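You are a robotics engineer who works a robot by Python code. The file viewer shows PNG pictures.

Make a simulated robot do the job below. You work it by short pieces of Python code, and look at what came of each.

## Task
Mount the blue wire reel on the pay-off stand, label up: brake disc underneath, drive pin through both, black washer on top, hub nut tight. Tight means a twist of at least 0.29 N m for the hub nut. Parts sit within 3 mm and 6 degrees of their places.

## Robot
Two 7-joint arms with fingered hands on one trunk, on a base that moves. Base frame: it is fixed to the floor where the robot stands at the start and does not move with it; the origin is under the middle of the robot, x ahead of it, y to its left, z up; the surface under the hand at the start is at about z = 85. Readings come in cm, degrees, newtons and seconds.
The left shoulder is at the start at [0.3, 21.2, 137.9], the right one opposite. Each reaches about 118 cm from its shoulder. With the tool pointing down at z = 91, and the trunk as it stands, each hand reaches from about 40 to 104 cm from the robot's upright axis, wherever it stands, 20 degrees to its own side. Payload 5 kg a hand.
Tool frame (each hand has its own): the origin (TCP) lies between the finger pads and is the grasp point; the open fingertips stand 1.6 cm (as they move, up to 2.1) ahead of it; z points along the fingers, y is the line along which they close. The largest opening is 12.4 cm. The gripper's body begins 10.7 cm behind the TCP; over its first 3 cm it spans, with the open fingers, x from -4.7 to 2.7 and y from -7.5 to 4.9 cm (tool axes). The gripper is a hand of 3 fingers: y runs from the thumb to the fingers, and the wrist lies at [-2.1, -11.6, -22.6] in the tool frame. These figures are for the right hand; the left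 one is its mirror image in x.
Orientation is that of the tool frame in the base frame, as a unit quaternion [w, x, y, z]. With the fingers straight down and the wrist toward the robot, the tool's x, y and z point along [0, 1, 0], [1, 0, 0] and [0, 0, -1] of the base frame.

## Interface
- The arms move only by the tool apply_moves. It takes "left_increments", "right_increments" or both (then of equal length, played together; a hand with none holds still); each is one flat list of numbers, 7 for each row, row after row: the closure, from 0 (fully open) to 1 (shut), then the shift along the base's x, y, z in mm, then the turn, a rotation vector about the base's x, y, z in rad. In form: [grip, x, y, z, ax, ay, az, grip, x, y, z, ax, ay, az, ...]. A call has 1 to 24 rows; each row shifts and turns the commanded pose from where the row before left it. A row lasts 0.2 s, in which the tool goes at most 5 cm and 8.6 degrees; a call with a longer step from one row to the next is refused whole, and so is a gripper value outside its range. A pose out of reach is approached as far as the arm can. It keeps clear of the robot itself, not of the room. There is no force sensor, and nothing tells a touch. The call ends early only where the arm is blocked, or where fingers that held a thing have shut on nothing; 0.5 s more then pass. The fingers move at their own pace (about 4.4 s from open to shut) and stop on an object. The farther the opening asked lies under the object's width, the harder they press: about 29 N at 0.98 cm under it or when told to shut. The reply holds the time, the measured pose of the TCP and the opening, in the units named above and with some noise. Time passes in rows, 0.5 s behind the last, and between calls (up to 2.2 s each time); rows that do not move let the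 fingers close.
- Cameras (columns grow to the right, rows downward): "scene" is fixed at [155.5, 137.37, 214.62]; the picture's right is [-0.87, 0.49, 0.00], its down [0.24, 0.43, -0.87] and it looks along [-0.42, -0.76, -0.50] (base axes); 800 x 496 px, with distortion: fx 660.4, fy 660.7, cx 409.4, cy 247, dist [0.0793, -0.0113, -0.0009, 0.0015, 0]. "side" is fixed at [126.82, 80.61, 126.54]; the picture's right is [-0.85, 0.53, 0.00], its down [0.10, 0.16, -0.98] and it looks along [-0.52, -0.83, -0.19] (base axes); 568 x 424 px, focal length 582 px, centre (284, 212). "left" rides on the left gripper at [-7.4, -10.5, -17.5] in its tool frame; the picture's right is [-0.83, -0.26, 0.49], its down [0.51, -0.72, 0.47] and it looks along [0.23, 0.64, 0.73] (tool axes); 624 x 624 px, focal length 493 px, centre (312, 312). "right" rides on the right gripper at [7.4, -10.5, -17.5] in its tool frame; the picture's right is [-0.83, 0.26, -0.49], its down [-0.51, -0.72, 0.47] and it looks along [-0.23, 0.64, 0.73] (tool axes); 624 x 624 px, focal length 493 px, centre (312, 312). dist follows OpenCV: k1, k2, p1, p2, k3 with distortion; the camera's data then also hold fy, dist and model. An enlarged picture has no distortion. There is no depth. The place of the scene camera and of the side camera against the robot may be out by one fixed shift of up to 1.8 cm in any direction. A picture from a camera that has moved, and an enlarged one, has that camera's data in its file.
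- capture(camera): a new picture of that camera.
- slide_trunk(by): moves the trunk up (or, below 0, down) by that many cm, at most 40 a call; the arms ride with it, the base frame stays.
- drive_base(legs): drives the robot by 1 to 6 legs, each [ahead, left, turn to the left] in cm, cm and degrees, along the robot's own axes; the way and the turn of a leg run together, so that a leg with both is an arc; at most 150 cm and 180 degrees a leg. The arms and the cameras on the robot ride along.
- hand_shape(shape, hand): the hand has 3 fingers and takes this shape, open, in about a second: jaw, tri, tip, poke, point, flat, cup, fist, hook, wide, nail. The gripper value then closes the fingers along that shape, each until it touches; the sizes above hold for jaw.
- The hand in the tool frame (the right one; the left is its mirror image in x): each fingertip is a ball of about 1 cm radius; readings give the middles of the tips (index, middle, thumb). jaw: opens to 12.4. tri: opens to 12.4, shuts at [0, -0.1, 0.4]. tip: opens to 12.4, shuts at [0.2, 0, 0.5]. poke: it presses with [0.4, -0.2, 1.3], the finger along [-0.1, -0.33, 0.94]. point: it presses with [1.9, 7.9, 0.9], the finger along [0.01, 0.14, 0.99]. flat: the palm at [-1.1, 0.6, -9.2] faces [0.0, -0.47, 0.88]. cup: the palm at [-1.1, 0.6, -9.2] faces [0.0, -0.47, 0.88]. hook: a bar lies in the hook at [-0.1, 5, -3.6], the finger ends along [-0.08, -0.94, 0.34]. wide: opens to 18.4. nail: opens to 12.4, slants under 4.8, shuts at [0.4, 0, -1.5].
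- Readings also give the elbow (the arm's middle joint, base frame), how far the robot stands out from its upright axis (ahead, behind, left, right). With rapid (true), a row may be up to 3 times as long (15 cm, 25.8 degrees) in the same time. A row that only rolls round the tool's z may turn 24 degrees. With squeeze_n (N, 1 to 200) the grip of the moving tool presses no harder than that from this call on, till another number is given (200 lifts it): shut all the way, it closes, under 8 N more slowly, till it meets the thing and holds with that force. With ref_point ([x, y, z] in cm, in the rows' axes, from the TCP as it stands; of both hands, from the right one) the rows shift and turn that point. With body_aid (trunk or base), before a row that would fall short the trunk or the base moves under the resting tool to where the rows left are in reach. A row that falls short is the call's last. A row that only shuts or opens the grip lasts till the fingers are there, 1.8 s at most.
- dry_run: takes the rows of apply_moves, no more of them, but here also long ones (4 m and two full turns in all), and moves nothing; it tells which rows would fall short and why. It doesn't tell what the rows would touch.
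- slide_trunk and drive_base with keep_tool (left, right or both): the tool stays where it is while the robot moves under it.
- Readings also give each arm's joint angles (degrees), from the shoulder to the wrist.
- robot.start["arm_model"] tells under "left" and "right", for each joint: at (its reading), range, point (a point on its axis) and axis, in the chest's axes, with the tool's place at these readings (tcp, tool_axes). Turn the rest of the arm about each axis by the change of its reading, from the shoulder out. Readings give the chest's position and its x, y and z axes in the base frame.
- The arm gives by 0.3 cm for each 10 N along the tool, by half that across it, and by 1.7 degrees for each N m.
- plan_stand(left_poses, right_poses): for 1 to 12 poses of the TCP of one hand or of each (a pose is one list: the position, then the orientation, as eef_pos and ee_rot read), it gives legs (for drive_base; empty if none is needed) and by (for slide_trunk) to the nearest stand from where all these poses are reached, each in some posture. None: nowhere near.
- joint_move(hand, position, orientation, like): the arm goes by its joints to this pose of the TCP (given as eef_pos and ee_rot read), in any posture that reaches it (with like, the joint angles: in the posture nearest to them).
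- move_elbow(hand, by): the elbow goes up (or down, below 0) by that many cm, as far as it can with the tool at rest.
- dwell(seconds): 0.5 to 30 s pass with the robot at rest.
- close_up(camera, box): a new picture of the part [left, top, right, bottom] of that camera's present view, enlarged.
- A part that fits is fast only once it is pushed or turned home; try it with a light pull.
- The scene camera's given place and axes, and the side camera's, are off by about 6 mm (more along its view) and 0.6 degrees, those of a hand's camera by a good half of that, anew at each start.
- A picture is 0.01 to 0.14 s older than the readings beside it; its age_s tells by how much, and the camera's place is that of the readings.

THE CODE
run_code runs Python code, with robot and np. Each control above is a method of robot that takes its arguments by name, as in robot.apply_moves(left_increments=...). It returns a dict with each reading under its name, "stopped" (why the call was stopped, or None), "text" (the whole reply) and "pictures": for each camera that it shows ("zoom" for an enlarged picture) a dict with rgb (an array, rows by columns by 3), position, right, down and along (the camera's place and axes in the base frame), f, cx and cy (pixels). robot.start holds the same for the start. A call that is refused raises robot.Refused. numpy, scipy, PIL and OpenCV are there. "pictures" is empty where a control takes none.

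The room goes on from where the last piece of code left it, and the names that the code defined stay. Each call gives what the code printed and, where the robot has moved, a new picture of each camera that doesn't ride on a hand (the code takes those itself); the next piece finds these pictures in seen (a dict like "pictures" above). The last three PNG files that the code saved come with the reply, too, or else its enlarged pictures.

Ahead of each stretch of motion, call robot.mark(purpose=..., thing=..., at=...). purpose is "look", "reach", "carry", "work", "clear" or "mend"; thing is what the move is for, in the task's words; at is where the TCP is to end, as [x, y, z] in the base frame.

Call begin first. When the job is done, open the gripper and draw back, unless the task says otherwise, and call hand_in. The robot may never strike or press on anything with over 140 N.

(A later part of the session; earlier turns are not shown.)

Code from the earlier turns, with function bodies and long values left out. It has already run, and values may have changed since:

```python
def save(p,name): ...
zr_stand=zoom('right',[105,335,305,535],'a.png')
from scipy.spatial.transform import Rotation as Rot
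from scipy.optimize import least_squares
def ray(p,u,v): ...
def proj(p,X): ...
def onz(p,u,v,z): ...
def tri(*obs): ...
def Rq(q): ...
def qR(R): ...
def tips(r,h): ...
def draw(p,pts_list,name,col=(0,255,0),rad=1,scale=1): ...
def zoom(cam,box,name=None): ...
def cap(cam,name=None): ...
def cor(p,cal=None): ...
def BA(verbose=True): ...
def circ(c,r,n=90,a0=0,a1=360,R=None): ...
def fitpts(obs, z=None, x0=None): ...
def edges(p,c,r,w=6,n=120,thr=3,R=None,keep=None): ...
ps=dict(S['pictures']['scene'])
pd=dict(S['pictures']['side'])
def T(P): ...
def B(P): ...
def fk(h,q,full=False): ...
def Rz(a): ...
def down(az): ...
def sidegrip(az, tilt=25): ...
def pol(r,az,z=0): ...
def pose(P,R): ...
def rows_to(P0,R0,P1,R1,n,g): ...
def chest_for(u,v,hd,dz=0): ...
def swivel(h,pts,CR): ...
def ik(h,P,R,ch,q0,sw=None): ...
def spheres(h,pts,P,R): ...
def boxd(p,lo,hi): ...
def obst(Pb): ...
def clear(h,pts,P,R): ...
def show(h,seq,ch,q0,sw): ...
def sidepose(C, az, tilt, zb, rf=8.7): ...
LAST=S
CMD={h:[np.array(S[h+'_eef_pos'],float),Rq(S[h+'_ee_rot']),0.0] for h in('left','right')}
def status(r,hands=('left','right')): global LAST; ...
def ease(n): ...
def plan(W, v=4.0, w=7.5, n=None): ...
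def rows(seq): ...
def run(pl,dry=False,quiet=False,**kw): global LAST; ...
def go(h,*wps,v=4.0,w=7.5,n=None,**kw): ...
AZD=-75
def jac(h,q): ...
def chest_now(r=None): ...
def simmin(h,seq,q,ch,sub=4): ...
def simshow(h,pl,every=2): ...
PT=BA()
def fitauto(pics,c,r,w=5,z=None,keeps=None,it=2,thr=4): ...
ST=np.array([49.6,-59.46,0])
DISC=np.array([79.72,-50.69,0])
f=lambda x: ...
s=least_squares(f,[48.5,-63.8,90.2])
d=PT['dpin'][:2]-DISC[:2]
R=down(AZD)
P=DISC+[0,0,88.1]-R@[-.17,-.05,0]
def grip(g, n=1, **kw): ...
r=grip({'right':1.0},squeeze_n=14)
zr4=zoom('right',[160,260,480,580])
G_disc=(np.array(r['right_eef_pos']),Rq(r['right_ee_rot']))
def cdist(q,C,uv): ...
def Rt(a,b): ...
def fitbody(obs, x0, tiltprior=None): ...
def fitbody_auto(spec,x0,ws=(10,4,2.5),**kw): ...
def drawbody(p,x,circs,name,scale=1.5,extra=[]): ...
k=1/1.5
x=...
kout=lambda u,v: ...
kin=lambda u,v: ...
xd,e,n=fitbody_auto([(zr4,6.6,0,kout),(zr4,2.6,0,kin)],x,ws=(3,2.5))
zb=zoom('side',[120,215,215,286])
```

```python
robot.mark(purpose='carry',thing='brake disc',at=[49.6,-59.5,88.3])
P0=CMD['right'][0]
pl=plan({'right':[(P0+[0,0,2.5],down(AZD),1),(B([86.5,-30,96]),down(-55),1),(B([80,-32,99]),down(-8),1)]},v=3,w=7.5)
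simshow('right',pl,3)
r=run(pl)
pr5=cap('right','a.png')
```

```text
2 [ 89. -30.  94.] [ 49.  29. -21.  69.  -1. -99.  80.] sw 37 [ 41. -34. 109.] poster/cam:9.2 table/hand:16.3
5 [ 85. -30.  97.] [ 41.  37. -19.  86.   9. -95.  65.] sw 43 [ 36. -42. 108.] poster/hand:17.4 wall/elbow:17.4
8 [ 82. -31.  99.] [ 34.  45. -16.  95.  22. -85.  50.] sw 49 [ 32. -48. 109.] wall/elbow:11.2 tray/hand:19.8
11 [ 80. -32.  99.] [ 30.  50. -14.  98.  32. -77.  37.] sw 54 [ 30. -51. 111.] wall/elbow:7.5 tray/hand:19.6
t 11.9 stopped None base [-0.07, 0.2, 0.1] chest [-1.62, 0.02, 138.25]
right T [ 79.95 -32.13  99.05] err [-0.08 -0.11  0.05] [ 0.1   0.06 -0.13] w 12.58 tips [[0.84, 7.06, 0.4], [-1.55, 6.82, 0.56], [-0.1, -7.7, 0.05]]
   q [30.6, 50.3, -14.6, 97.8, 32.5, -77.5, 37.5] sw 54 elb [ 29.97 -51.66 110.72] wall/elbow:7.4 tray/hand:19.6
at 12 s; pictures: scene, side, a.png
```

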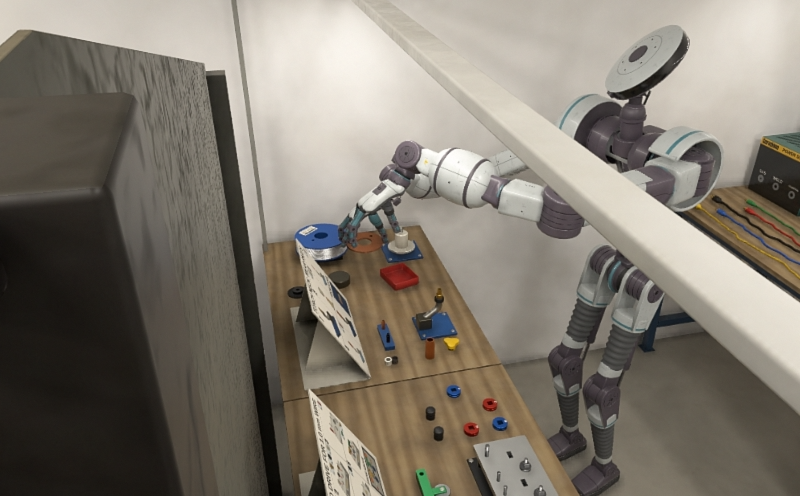

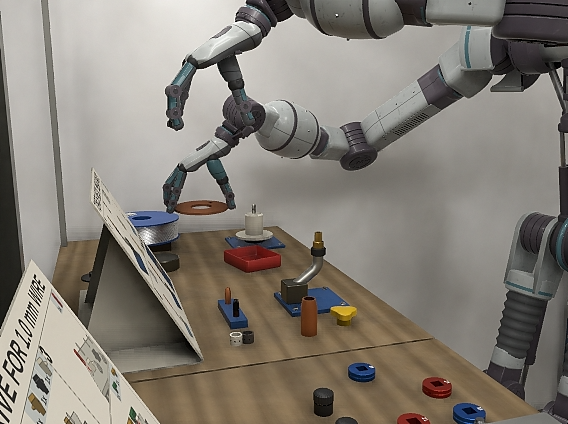

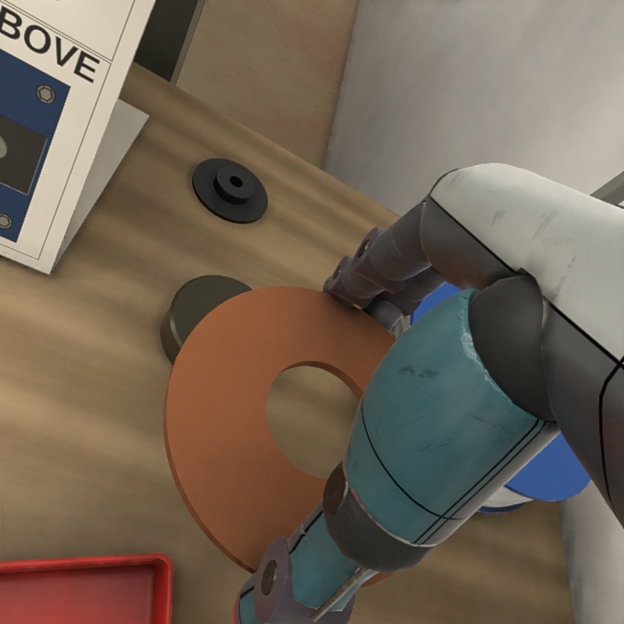

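```python
def boxaround(cam,P,half):
    base={'scene':ps,'side':pd}.get(cam) or cap(cam)
    u,v=proj(cor(base),P)[0]; H,W=base['rgb'].shape[:2]; hh=half*H/W
    l=int(np.clip(u-half,0,W-2*half)); t=int(np.clip(v-hh,0,H-2*hh)); return [l,t,l+int(2*half),t+int(round(2*hh))]
def tool(h,r=None): r=r or LAST; return np.array(r[h+'_eef_pos']),Rq(r[h+'_ee_rot'])
Pg,Rg=G_disc; c_t=Rg.T@(xd[:3]-Pg); h_t=Rg.T@(xd[:3]+[4.48*np.cos(np.radians(145.74)),4.48*np.sin(np.radians(145.74)),0]-Pg)
P,R=tool('right'); c=P+R@c_t
zr5=zoom('right',[160,260,480,580]); zsd5=zoom('side',boxaround('side',c,48)); zs5=zoom('scene',boxaround('scene',c,66))
x5,e,n=fitbody_auto([(zr5,6.6,0,lambda u,v:(u<310 and v<200)),(zr5,6.6,-.6,lambda u,v:(u<140 and 260<v<570)),(zr5,2.6,0,lambda u,v:u<340 and v>250),(zr5,2.6,-.6,lambda u,v:260<u<385 and v<270)],[*c,0,0]); print(c,x5,e,n)
drawbody(zr5,x5,[(6.6,0),(2.6,0),(6.6,-.6)],'a.png'); drawbody(zsd5,x5,[(6.6,0),(2.6,0),(6.6,-.6)],'b.png',2,[P+R@h_t]); drawbody(zs5,x5,[(6.6,0),(2.6,0)],'c.png',1.5,[P+R@h_t])
def simshow(h,pl,every=2,q0=None,ch=None):
    ch=ch or chest_now(); Q=simmin(h,pl[h],LAST[h+'_joint angles'] if q0 is None else q0,ch,2)
    for i,q in enumerate(Q):
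        if i%every==every-1 or i==len(Q)-1:
            pc=fk(h,q,True)[2]; pts=pc@ch[1].T+ch[0]; P,R,_=pl[h][i+1]
            print(i,np.round(T(P)),np.round(q),'sw',round(swivel(h,pc,ch[1])),np.round(T(pts[3])),clear(h,pts,P,R))
    return Q
for sw in (10,20,30):
    q=show('right',[('now',P,R)],chest_now(),LAST['right_joint angles'],sw)[0]
    simshow('right',plan({'right':[(ST+[0,0,99],down(36),1),(ST+[0,0,88],down(36),1),(ST+[0,0,103],down(36),1)]}),5,q)
```

```text
[ 69.47 -50.85  99.28] [ 69.3  -50.82  99.28  -0.81   2.92] 0.004877547290888127 [23, 19, 0, 28]
r now    err 0.0 q [ 31  19  16  98   8 -89   5] sw 10 elb [ 31 -31  98] table/fore:15.1 tray/fore:17.4
4 [ 65. -43.  99.] [ 13.  28.  34. 108.  42. -94. -24.] sw 20 [ 19. -42.  97.] wall/wrist:11.8 table/fore:20.1
9 [ 63. -45.  88.] [  7.  27.  35.  99.  51. -88. -45.] sw 24 [ 14. -42.  96.] wall/wrist:7.5 table/hand:10.8
14 [ 63. -45. 103.] [  13.   33.   37.  107.   55. -101.  -34.] sw 22 [ 19. -46. 100.] wall/wrist:7.5 table/fore:23.1
r now    err 0.0 q [ 29  26  10  98  14 -88  13] sw 20 elb [ 30 -36 100] table/fore:16.4 tray/fore:18.0
4 [ 65. -43.  99.] [  8.  35.  30. 108.  48. -88. -17.] sw 31 [ 16. -48. 100.] wall/fore:10.0 tray/hand:20.9
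9 [ 63. -45.  88.] [  2.  33.  30.  99.  57. -81. -40.] sw 34 [ 12. -47.  99.] wall/wrist:7.5 table/hand:10.8
14 [ 63. -45. 103.] [  7.  40.  33. 107.  62. -93. -30.] sw 33 [ 17. -51. 103.] wall/fore:6.0 table/fore:24.9
r now    err 0.0 q [ 28  33   4  98  20 -86  21] sw 30 elb [ 29 -41 102] wall/elbow:17.5 table/fore:18.1
4 [ 65. -43.  99.] [  2.  43.  26. 108.  54. -80. -11.] sw 42 [ 15. -53. 104.] wall/elbow:6.0 tray/hand:20.9
9 [ 63. -45.  88.] [ -3.  40.  25.  99.  63. -74. -36.] sw 45 [ 11. -52. 102.] wall/fore:5.6 table/hand:10.8
14 [ 63. -45. 103.] [  1.  48.  31. 107.  68. -84. -26.] sw 45 [ 14. -56. 107.] wall/elbow:3.0 tray/hand:25.1
at 12 s; pictures: a.png, b.png, c.png
```

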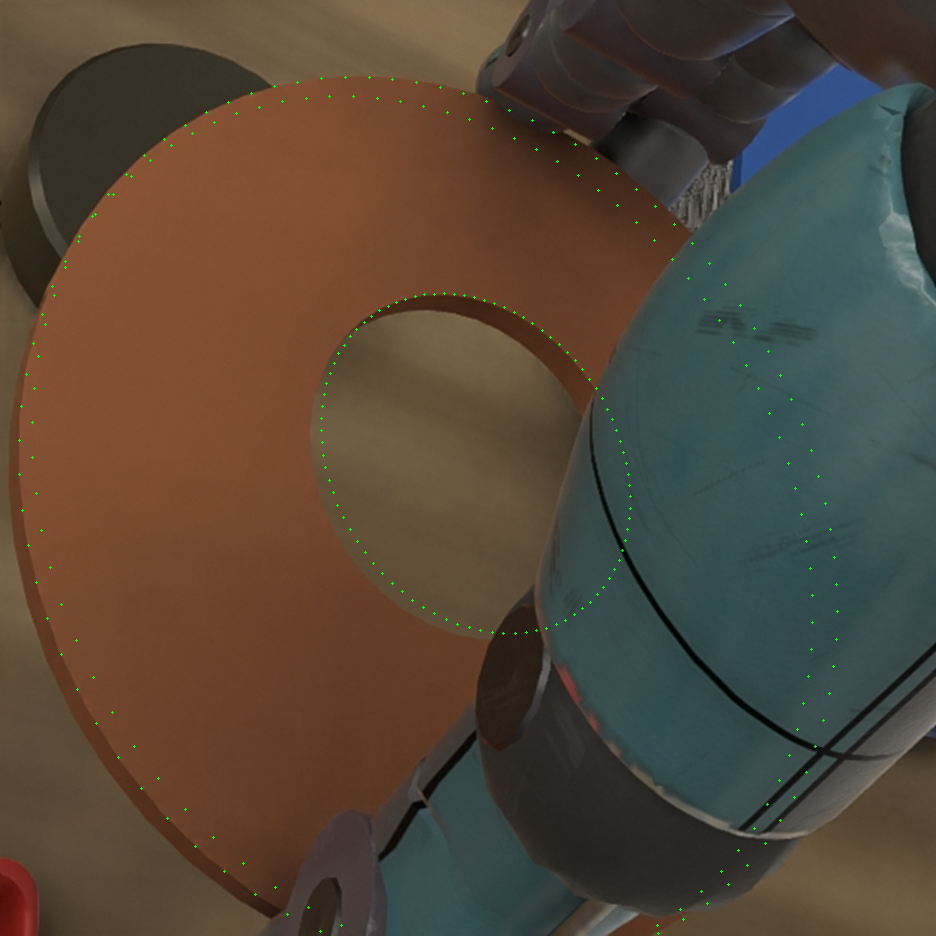

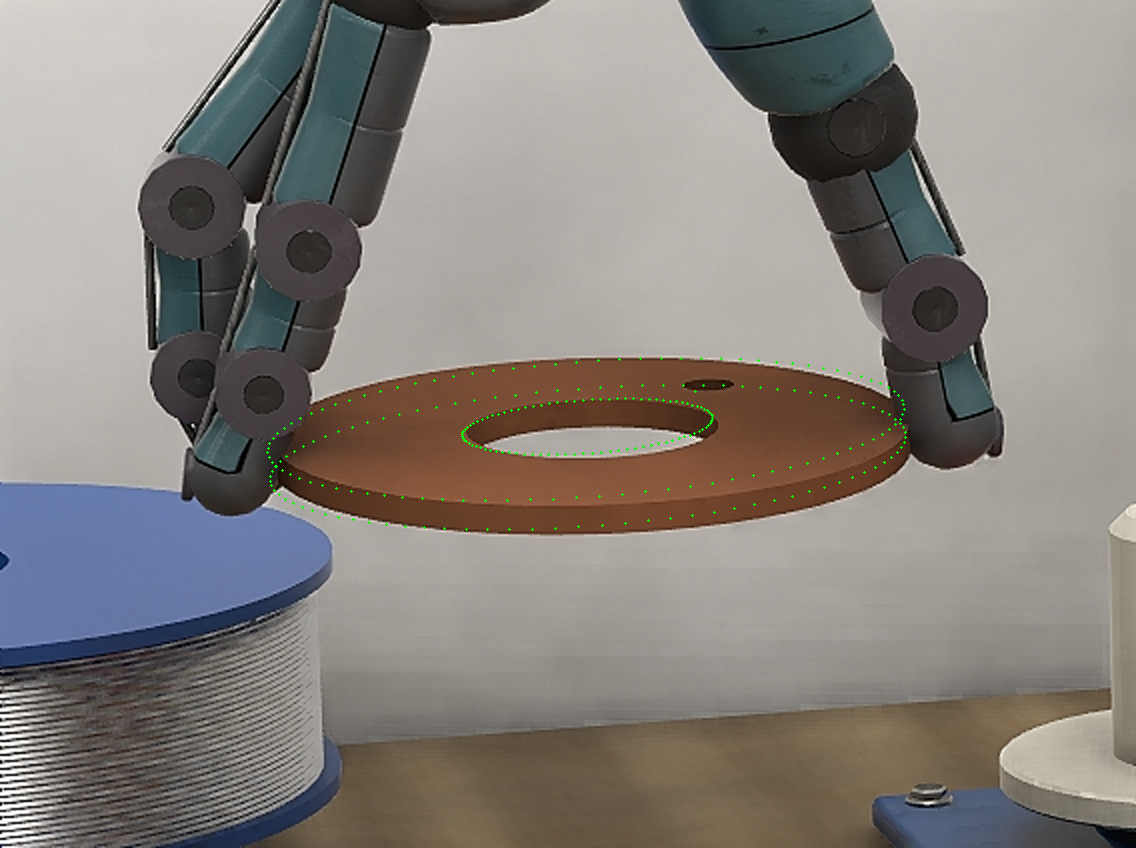

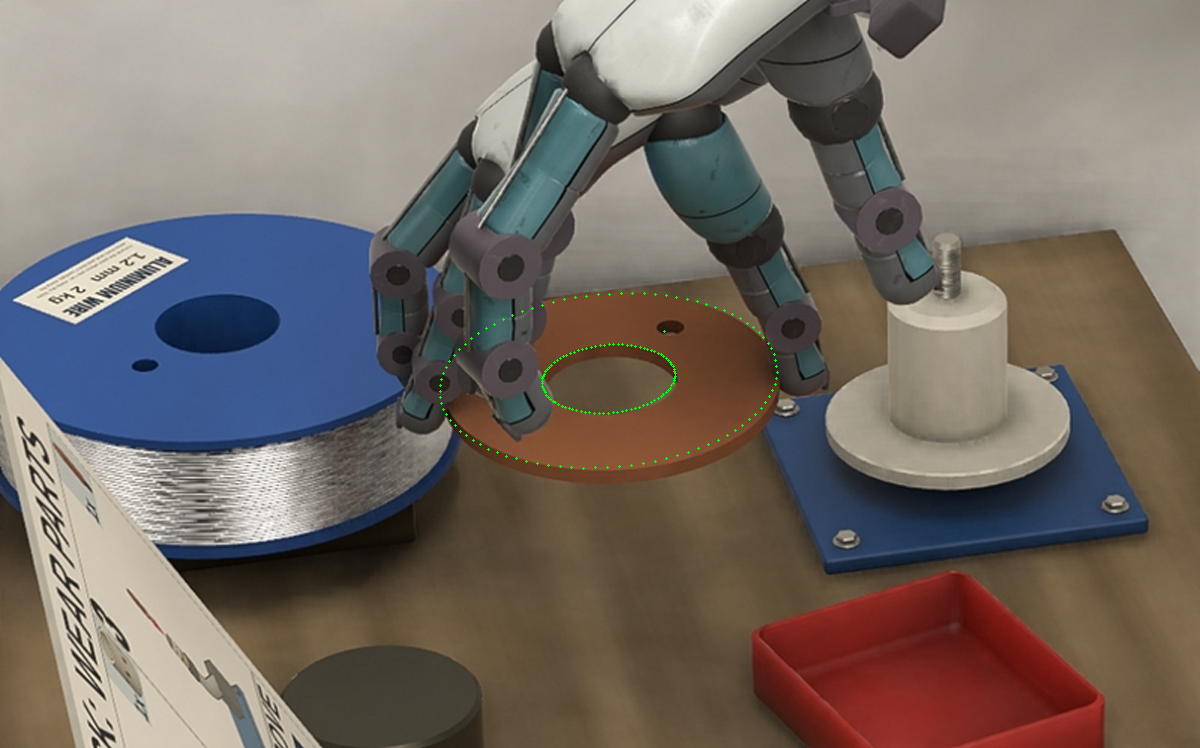

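```python
k=1/1.5
o_r=[(zr5,6.6,0,np.array([(21,450),(355,76),(680,222),(150,159)])*k),(zr5,2.6,0,np.array([(311,432),(440,293),(492,641),(590,380)])*k),(zr5,6.6,-.6,np.array([(9.5,460),(200,866)])*k),(zr5,2.6,-.6,np.array([(425,310)])*k)]
o_s=[(zsd5,6.6,0,np.array([(610,358),(570,506),(907,424),(277,451)])/2),(zsd5,2.6,0,np.array([(468,436),(718,423),(580,458)])/2),(zsd5,6.6,-.6,np.array([(560,533)])/2)]
print(fitbody(o_r,[*c,0,0])); x5,e=fitbody(o_r+o_s,[*c,0,0]); print(x5,e)
hp=tri((cor(zsd5),708.5/2,385/2),(cor(zs5),670/1.5,327/1.5)); print(hp,P+R@h_t)
for p,u,v in[(zs5,670/1.5,327/1.5),(zsd5,708.5/2,385/2)]:
    o,d=ray(cor(p),u,v); nn=Rt(*x5[3:])[:,2]; X=o+d*((x5[:3]-o)@nn)/(d@nn); dd=X-x5[:3]; print(np.hypot(*dd[:2]),np.degrees(np.arctan2(dd[1],dd[0])),145.74+67-360)
c_t=R.T@(x5[:3]-P); n_t=R.T@Rt(*x5[3:])[:,2]; print(c_t,n_t)
r=robot.move_elbow(hand='right',by=-11.5); status(r,['right'])
```

```text
(array([ 69.28, -50.76,  99.21,  -2.86,   1.54]), np.float64(0.00988308048342383))
[ 69.23 -50.76  99.24  -2.82   0.84] 0.020751778404981425
(array([ 65.41, -53.25,  99.4 ]), array([0.02, 0.02])) [ 65.7  -53.28  99.29]
4.523495672571641 -146.95568444710986 -147.26
4.4989592287883555 -147.61457740944823 -147.26
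[-0.01 -0.33 -0.19] [ 0.05 -0.01 -1.  ]
t 13.8 stopped None base [-0.07, 0.2, 0.1] chest [-1.6, -0.0, 138.23]
right T [ 79.89 -32.14  99.01] err [-0.14 -0.11  0.01] [ 0.25  0.03 -0.13] w 12.57 tips [[0.8, 7.04, 0.43], [-1.64, 6.7, 0.63], [0.19, -7.82, 0.04]]
   q [29.7, 24.1, 11.5, 97.8, 12.5, -88.5, 11.3] sw 17 elb [ 30.26 -34.72  99.25] table/fore:16.0 tray/fore:17.8
at 14 s; pictures: scene, side
```

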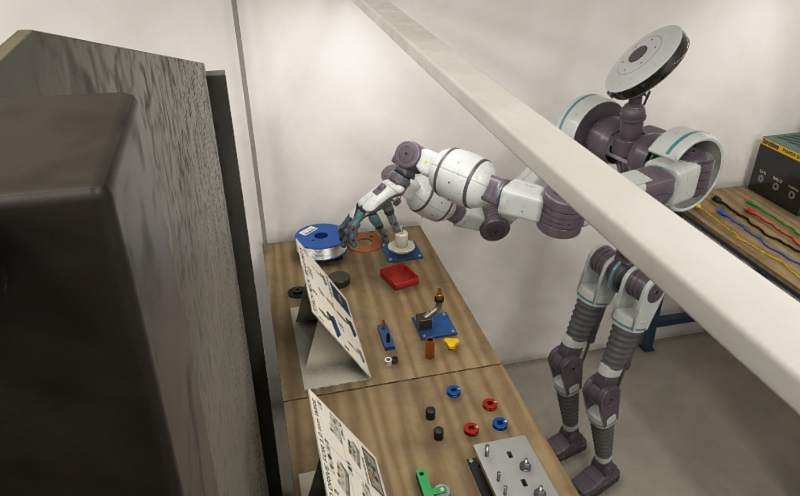

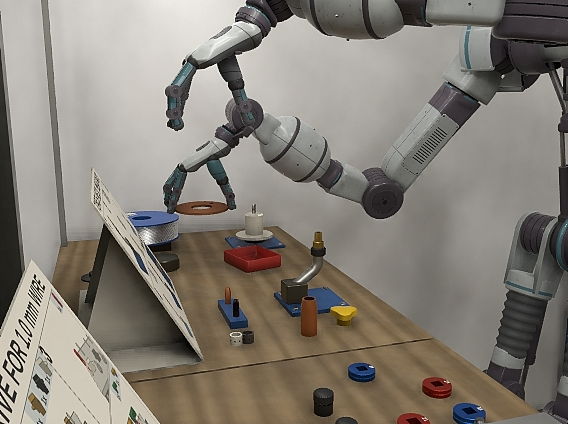

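```python
PIN=-103.4
def body_in_tool(h,x,yaw):
    P,R=tool(h); Rb=Rt(x[3],x[4])@Rz(yaw); return R.T@(x[:3]-P),R.T@Rb
def tool_for(bt,C,yaw):
    R=Rz(yaw)@bt[1].T; return np.array(C)-R@bt[0],R
bt=(c_t,R.T@Rt(*x5[3:])@Rz(-147.3))
pl=plan({'right':[(*tool_for(bt,ST+B([1.2,1,99.6]),PIN-3),1),(*tool_for(bt,ST+[0,0,95.6],PIN),1)]},v=3)
simshow('right',pl,3)
r=run(pl)
P,R=tool('right'); c=P+R@bt[0]
zr6=zoom('right',[150,260,470,580]); zsd6=zoom('side',boxaround('side',c,48)); zs6=zoom('scene',boxaround('scene',c,66))
x6=np.array([*c,0,0]); hh=[c+R@bt[1]@[4.5,0,0]]
drawbody(zr6,x6,[(6.6,0),(2.6,0)],'a.png',extra=[PT['stud'],circ(ST+[0,0,93.98],2.11,30)]); drawbody(zsd6,x6,[(6.6,0),(2.6,0)],'b.png',2,hh+[PT['stud']]); drawbody(zs6,x6,[(6.6,0),(2.6,0)],'c.png',1.5,hh+[PT['stud']])
```

```text
2 [ 73. -37.  99.] [ 21.  29.  20. 104.  28. -89.  -1.] sw 22 [ 24. -41.  99.] wall/fore:18.3 table/fore:18.7
5 [ 67. -42.  99.] [ 12.  34.  29. 106.  48. -91. -20.] sw 27 [ 19. -46. 100.] wall/fore:10.8 table/fore:20.8
8 [ 63. -45.  97.] [  8.  35.  33. 102.  58. -92. -34.] sw 29 [ 16. -47. 100.] wall/wrist:7.2 table/hand:19.4
9 [ 63. -45.  95.] [  7.  34.  33. 102.  58. -91. -35.] sw 30 [ 16. -47. 100.] wall/wrist:6.9 table/hand:18.2
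t 16.3 stopped None base [-0.07, 0.2, 0.1] chest [-1.6, 0.04, 138.12]
right T [ 63.05 -45.3   95.56] err [ 0.01 -0.15  0.15] [-0.11  0.02 -0.44] w 12.54 tips [[0.8, 7.04, 0.43], [-1.64, 6.7, 0.63], [0.19, -7.82, 0.04]]
   q [7.5, 34.3, 33.3, 101.7, 58.0, -91.4, -35.1] sw 29 elb [ 16.   -47.32  99.29] wall/wrist:6.8 table/hand:18.3
at 16 s; pictures: scene, side, a.png, b.png, c.png
```

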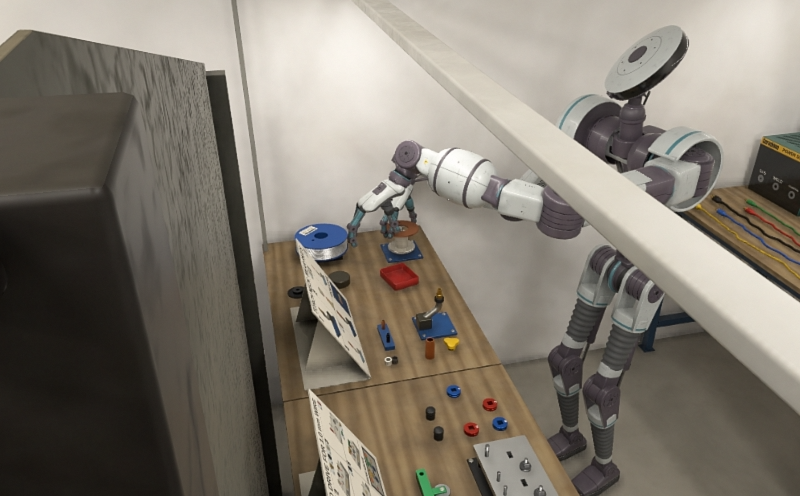

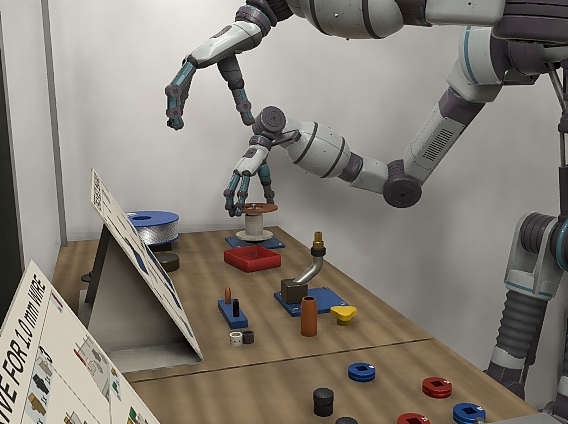

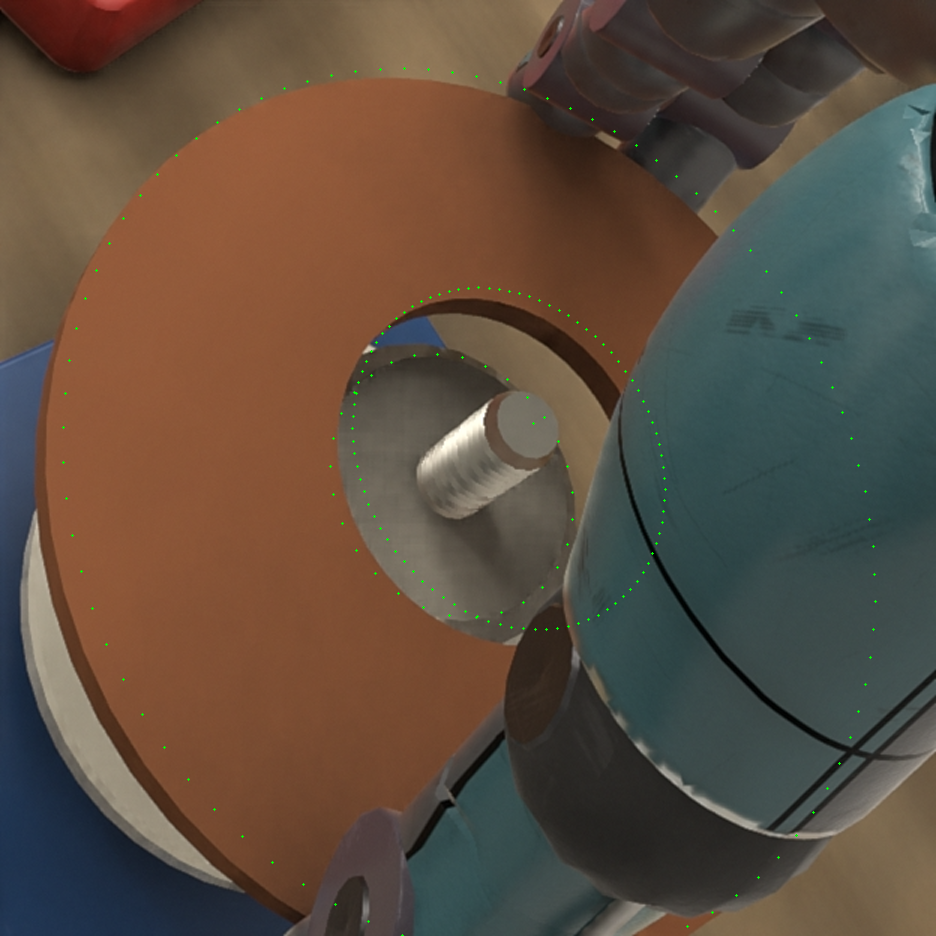

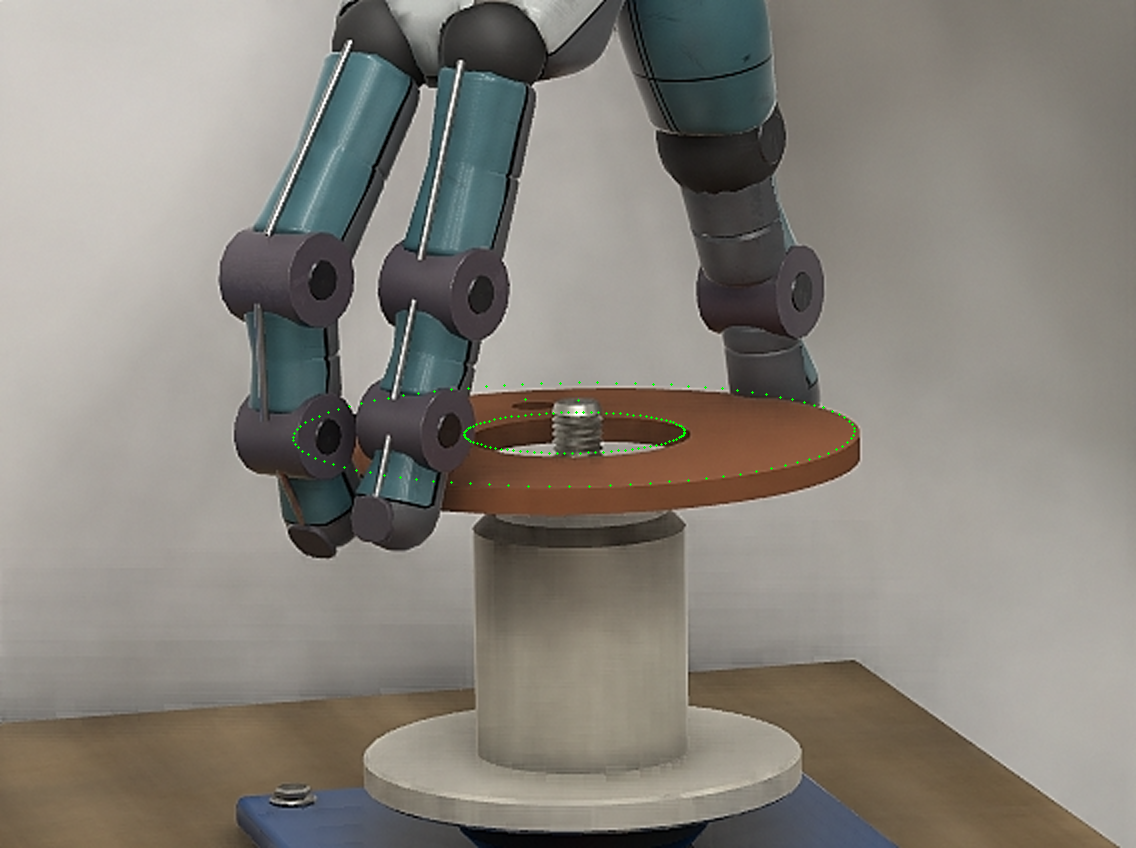

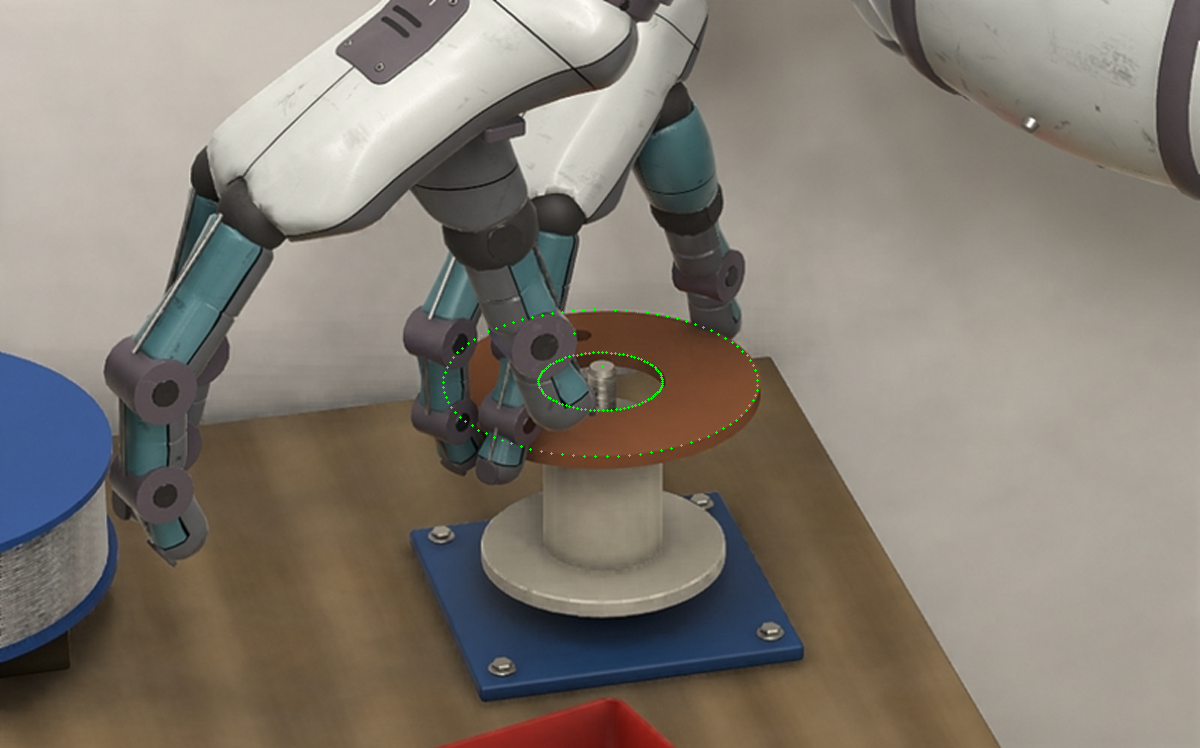

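```python
o_r=[(zr6,6.6,0,np.array([(46,455),(380,78),(705,222),(175,160)])*k),(zr6,2.6,0,np.array([(337,436),(465,297.5),(515,645),(615,382)])*k),(zr6,6.6,-.6,np.array([(35,465),(245,884)])*k),(zr6,2.6,-.6,np.array([(452,313.5)])*k)]
o_s=[(zsd6,6.6,0,np.array([(600,387.5),(570,487),(860,436)])/2),(zsd6,2.6,0,np.array([(689,434),(580,456)])/2),(zsd6,6.6,-.6,np.array([(570,514)])/2)]
o_c=[(zs6,6.6,0,np.array([(605,311),(760,383),(605,457)])/1.5)]
print(fitbody(o_r,[*c,0,0])); x6,e=fitbody(o_r+o_s+o_c,[*c,0,0]); print(c,x6,e)
print('stud in hand cam',onz(cor(zr6),527/1.5,424/1.5,96.54),PT['stud'])
print(fitpts([(zr6,np.array([(425,354),(574,510),(480,622)])/1.5)],z=93.98,x0=[49.6,-59.4,2.1]))
for p,u,v in[(zs6,579/1.5,335.5/1.5),(zsd6,535/2,405.5/2)]:
    o,d=ray(cor(p),u,v); nn=Rt(*x6[3:])[:,2]; X=o+d*((x6[:3]-o)@nn)/(d@nn); dd=X-x6[:3]; print(np.hypot(*dd[:2]),np.degrees(np.arctan2(dd[1],dd[0])))
print(proj(cor(zsd6),[[48.56,-63.84,95.7],[49.6,-59.46,95.7]])*2)
```

```text
(array([ 49.43, -59.57,  95.57,  -0.5 ,  -0.05]), np.float64(0.012320640684602315))
[ 49.6  -59.6   95.75] [ 49.41 -59.63  95.63   0.52   0.29] 0.01856475444009518
stud in hand cam [ 49.5  -59.39  96.54] [ 49.59 -59.44  96.54]
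(array([ 49.56, -59.48,   2.15]), np.float64(3.5238648352517346e-11))
4.4583351680622245 -104.465723662184
4.38353189444031 -104.3787929287669
[[526.81 402.59]
 [577.25 435.03]]
at 16 s; pictures: none, as the robot has not moved
```

```python
P0,R0,_=CMD['right']; R1=Rz(0.7)@R0; d=np.array([.13,.11,0])
r=go('right',(P0+d+[0,0,-.7],R1,1),(P0+d+[0,0,-6.9],R1,1),v=0.9)
zr7=zoom('right',[150,260,470,580],'a.png'); zsd7=zoom('side',[205,195,305,270],'b.png')
drawbody(zsd7,np.array([*ST[:2],88.55,0,0]),[(6.6,0),(6.6,-.6)],'b.png',2)
```

```text
t 18.7 stopped None base [-0.07, 0.2, 0.1] chest [-1.62, 0.03, 138.12]
right T [ 63.13 -45.11  88.53] err [-0.   -0.1   0.02] [-0.01 -0.06 -0.32] w 12.67 tips [[0.89, 6.97, 0.44], [-1.61, 6.78, 0.61], [0.03, -7.79, 0.0]]
   q [5.6, 31.9, 31.4, 97.0, 56.8, -85.6, -40.5] sw 30 elb [ 14.6  -46.02  98.29] wall/wrist:6.9 table/hand:11.3
at 19 s; pictures: scene, side, a.png, b.png
```

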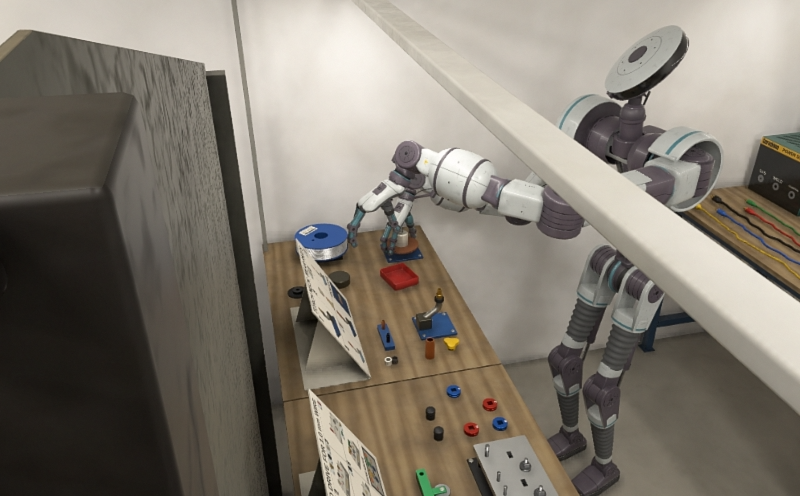

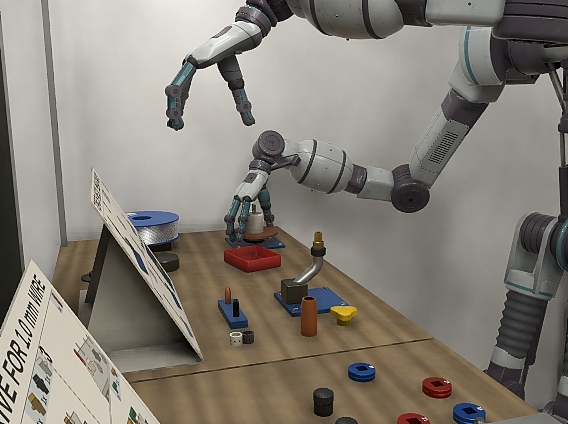

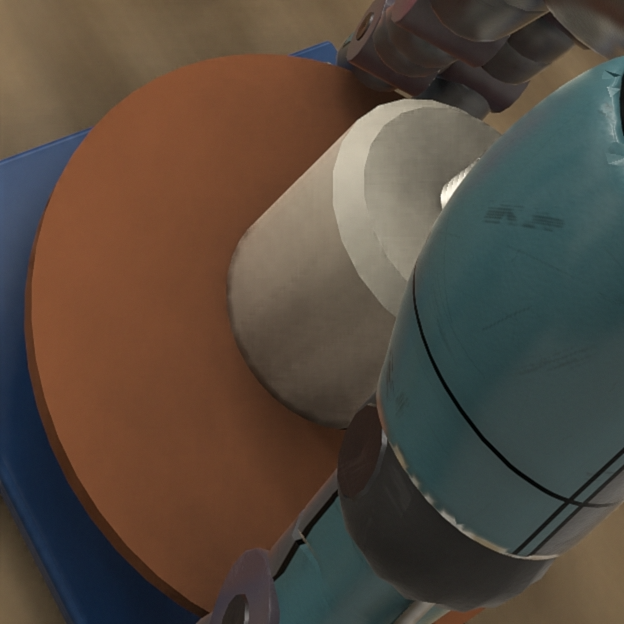

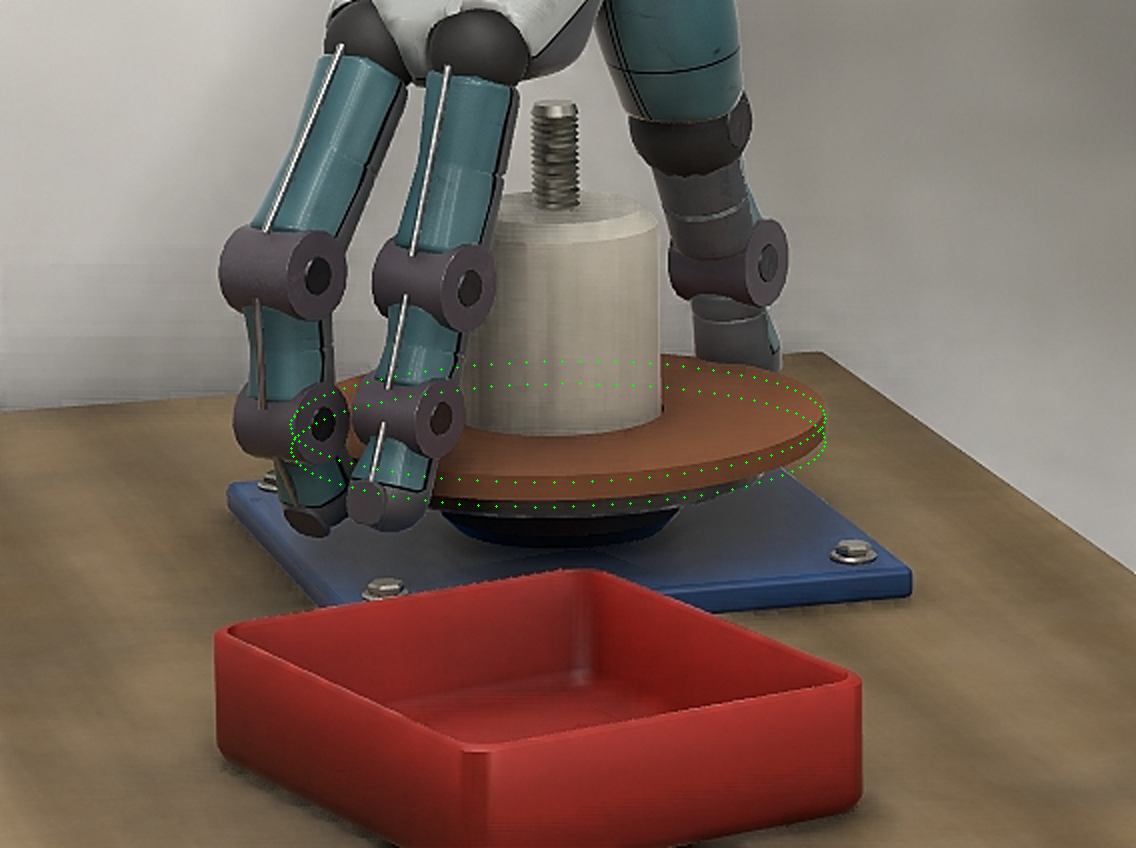

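```python
P0,R0,_=CMD['right']
r=run({'right':[tuple(CMD['right']),(P0+[0,0,-.17],R0,1)]},quiet=True)
robot.mark(purpose='clear',thing='brake disc',at=[float(x) for x in B([66,-42,108])])
r=grip({'right':.15})
def arc(du,dv,hd0,hd1):
    th=np.radians(hd1-hd0); d=Rz(-hd0)[:2,:2]@[du,dv]
    V=np.array([[np.sin(th),-(1-np.cos(th))],[1-np.cos(th),np.sin(th)]])/th
    return [*np.linalg.solve(V,d),hd1-hd0]
def arcpose(u0,v0,hd0,leg,s):
    th=np.radians(leg[2])*s
    if abs(th)<1e-6: d=np.array(leg[:2])*s
    else: d=np.array([[np.sin(th),-(1-np.cos(th))],[1-np.cos(th),np.sin(th)]])/th@(np.array(leg[:2])*s)
    d=Rz(hd0)[:2,:2]@d; return u0+d[0],v0+d[1],hd0+leg[2]*s
def simdrive(h,P,R,q,st0,leg,n=30,every=6):
    for i in range(1,n+1):
        st=arcpose(*st0,leg,i/n); ch=chest_for(*st); q=simmin(h,[(P,R,0),(P,R,0)],q,ch,1)[-1]
        if i%every==0:
            pc=fk(h,q,True)[2]; pts=pc@ch[1].T+ch[0]; print('  drive',np.round(st),np.round(q),'sw',round(swivel(h,pc,ch[1])),np.round(T(pts[3])),clear(h,pts,P,R))
    return q
leg=arc(26,-3,14.3,-68); print(leg)
P0=CMD['right'][0]
pl=plan({'right':[(P0+[0,0,12],R0,.15),(B([66,-42,108]),down(0),.3)],'left':[(B([84,0,119]),down(18),.2),(B([86,-10,110]),down(25),.28)]})
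qr=simshow('right',pl,3)[-1]; qr=simdrive('right',*pl['right'][-1][:2],qr,(0,0,14.3),leg)
ql=simshow('left',pl,3)[-1]; ql=simdrive('left',*pl['left'][-1][:2],ql,(0,0,14.3),leg)
```

```text
t 21.0 stopped None base [-0.07, 0.2, 0.1] chest [-1.74, 0.08, 138.22]
right T [ 63.18 -45.18  88.47] err [ 0.03 -0.17  0.13] [-0.01 -0.07 -0.16] w 15.56 tips [[0.9, 8.76, -0.52], [-1.48, 8.73, -0.5], [0.03, -8.93, -0.81]]
   q [5.7, 31.3, 31.5, 96.7, 56.2, -85.8, -41.0] sw 30 elb [ 14.44 -45.43  97.84] wall/wrist:7.0 table/hand:11.2
[np.float64(26.79698819770865), np.float64(9.895525693541568), -82.3]
2 [ 63. -45.  97.] [  8.  35.  33. 102.  59. -93. -35.] sw 29 [ 17. -48. 100.] wall/wrist:6.9 tray/hand:20.1
5 [ 64. -44. 105.] [ 11.  36.  34. 110.  51. -96. -17.] sw 27 [ 19. -48. 101.] wall/fore:8.8 table/fore:24.5
8 [ 66. -42. 108.] [ 15.  35.  28. 116.  36. -99.   3.] sw 26 [ 21. -46. 101.] wall/elbow:12.8 table/fore:24.5
9 [ 66. -42. 108.] [ 16.  35.  27. 116.  34. -99.   5.] sw 25 [ 22. -46. 101.] wall/elbow:13.1 table/fore:24.2
  drive [ 5.  3. -2.] [ 27.  31.   9. 114.  34. -98.   3.] sw 25 [ 21. -45. 101.] wall/elbow:14.5 table/fore:24.7
  drive [ 11.   4. -19.] [ 35.  24.  -5. 112.  34. -98.   0.] sw 24 [ 21. -42. 101.] wall/fore:15.4 table/fore:24.7
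  drive [ 16.   3. -35.] [ 40.  15. -18. 110.  34. -99.  -2.] sw 22 [ 22. -40. 101.] wall/fore:16.2 table/fore:24.5
  drive [ 22.   1. -52.] [ 42.   6. -29. 110.  35. -99.  -5.] sw 21 [ 22. -38. 101.] wall/fore:17.0 table/fore:24.2
  drive [ 26.  -3. -68.] [  42.   -3.  -41.  110.   35. -100.   -7.] sw 20 [ 22. -37. 101.] wall/wrist:17.3 table/elbow:23.7
2 [ 84.   2. 120.] [ 97.   4. -84.  69.  54. -81.  69.] sw 85 [ 42.  32. 138.] poster/hand:24.4 cab/hand:27.8
5 [ 85.  -4. 116.] [ 95.  -3. -86.  62.  51. -82.  74.] sw 85 [ 43.  26. 137.] poster/hand:21.1 cab/hand:26.9
8 [ 86.  -9. 111.] [ 92. -12. -88.  51.  49. -80.  77.] sw 85 [ 43.  19. 134.] poster/hand:17.0 torch/hand:24.1
9 [ 86. -10. 110.] [ 91. -13. -88.  49.  48. -79.  77.] sw 85 [ 43.  18. 134.] poster/hand:16.5 torch/hand:23.6
  drive [ 5.  3. -2.] [ 91.   9. -88.  74.  47. -91.  92.] sw 86 [ 54.  26. 133.] poster/hand:16.5 torch/hand:23.6
  drive [ 11.   4. -19.] [  90.   31.  -87.   95.   48. -100.  104.] sw 86 [ 65.  30. 133.] poster/hand:16.5 torch/hand:23.6
  drive [ 16.   3. -35.] [  87.   53.  -85.  113.   51. -107.  115.] sw 87 [ 75.  31. 133.] poster/hand:16.5 torch/hand:23.6
  drive [ 22.   1. -52.] [  84.   76.  -84.  131.   55. -111.  126.] sw 90 [ 83.  30. 135.] poster/hand:16.5 torch/hand:23.6
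  drive [ 26.  -3. -68.] [  81.  103.  -87.  146.   57. -108.  134.] sw 98 [ 87.  29. 140.] poster/hand:16.5 cab/elbow:20.9
at 21 s; pictures: scene, side
```

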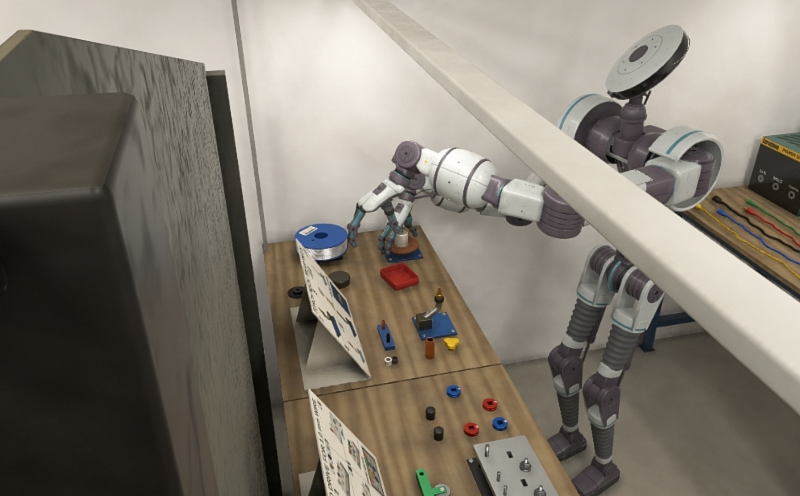

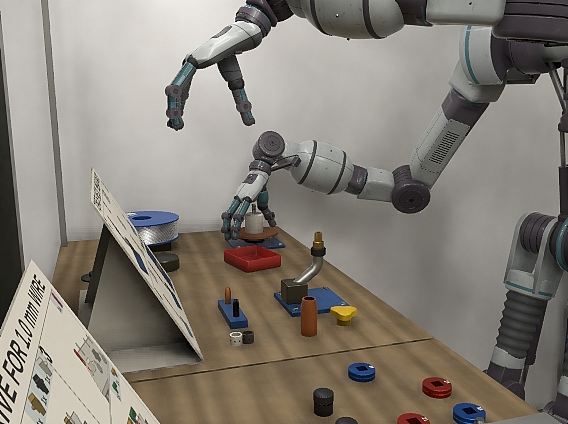

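```python
robot.mark(purpose='clear',thing='brake disc',at=[float(x) for x in B([59,-45,105])])
r=go('right',(P0+[0,0,11],R0,.15),(B([59,-45,105]),down(15),.25))
pr8=cap('right','a.png'); zsd8=zoom('side',[205,195,305,270])
drawbody(zsd8,np.array([*ST[:2],88.55,0,0]),[(6.6,0),(6.6,-.6)],'b.png',2)
l70=[x*.7 for x in leg]
ql=simdrive('left',*CMD['left'][:2],LAST['left_joint angles'],(0,0,14.3),l70)
qr=simdrive('right',*CMD['right'][:2],LAST['right_joint angles'],(0,0,14.3),leg)
```

```text
t 22.9 stopped None base [-0.07, 0.2, 0.1] chest [-1.57, 0.0, 138.03]
right T [ 58.95 -45.18 105.16] err [-0.1  -0.16  0.16] [ 0.16  0.   -0.21] w 13.92 tips [[0.84, 7.82, 0.02], [-1.46, 7.94, 0.09], [-0.01, -7.92, -0.25]]
   q [5.3, 33.7, 38.8, 118.8, 47.6, -97.2, -11.3] sw 27 elb [ 14.28 -47.46  99.44] wall/fore:9.7 table/fore:26.4
  drive [3. 2. 3.] [ 97.  23. -83.  88.  54. -87.  75.] sw 85 [ 47.  41. 139.] poster/hand:25.8 cab/hand:28.4
  drive [ 7.  3. -9.] [ 96.  38. -82. 101.  54. -94.  83.] sw 85 [ 54.  44. 138.] poster/hand:25.8 cab/hand:28.4
  drive [ 11.   4. -20.] [ 96.  53. -81. 114.  55. -99.  90.] sw 85 [ 61.  46. 138.] poster/hand:25.8 cab/hand:28.4
  drive [ 15.   3. -32.] [  95.   70.  -80.  126.   58. -104.   96.] sw 85 [ 67.  47. 138.] poster/hand:25.8 cab/hand:28.4
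  drive [ 19.   2. -43.] [  95.   87.  -79.  137.   61. -106.  101.] sw 86 [ 71.  48. 139.] poster/hand:25.8 cab/hand:28.4
  drive [ 5.  3. -2.] [ 17.  34.  19. 116.  48. -96. -13.] sw 28 [ 14. -46. 100.] wall/fore:10.2 table/fore:26.8
  drive [ 11.   4. -19.] [ 27.  29.   2. 114.  49. -97. -15.] sw 26 [ 14. -44. 100.] wall/fore:11.0 table/fore:26.8
  drive [ 16.   3. -35.] [ 34.  21. -12. 112.  48. -98. -19.] sw 24 [ 15. -42. 100.] wall/wrist:11.3 table/fore:26.6
  drive [ 22.   1. -52.] [ 38.  12. -24. 111.  48. -99. -21.] sw 22 [ 16. -40. 100.] wall/wrist:11.3 table/fore:26.3
  drive [ 26.  -3. -68.] [  40.    4.  -35.  111.   49. -101.  -23.] sw 21 [ 16. -38.  99.] wall/wrist:11.3 table/fore:26.0
at 23 s; pictures: scene, side, a.png, b.png
```

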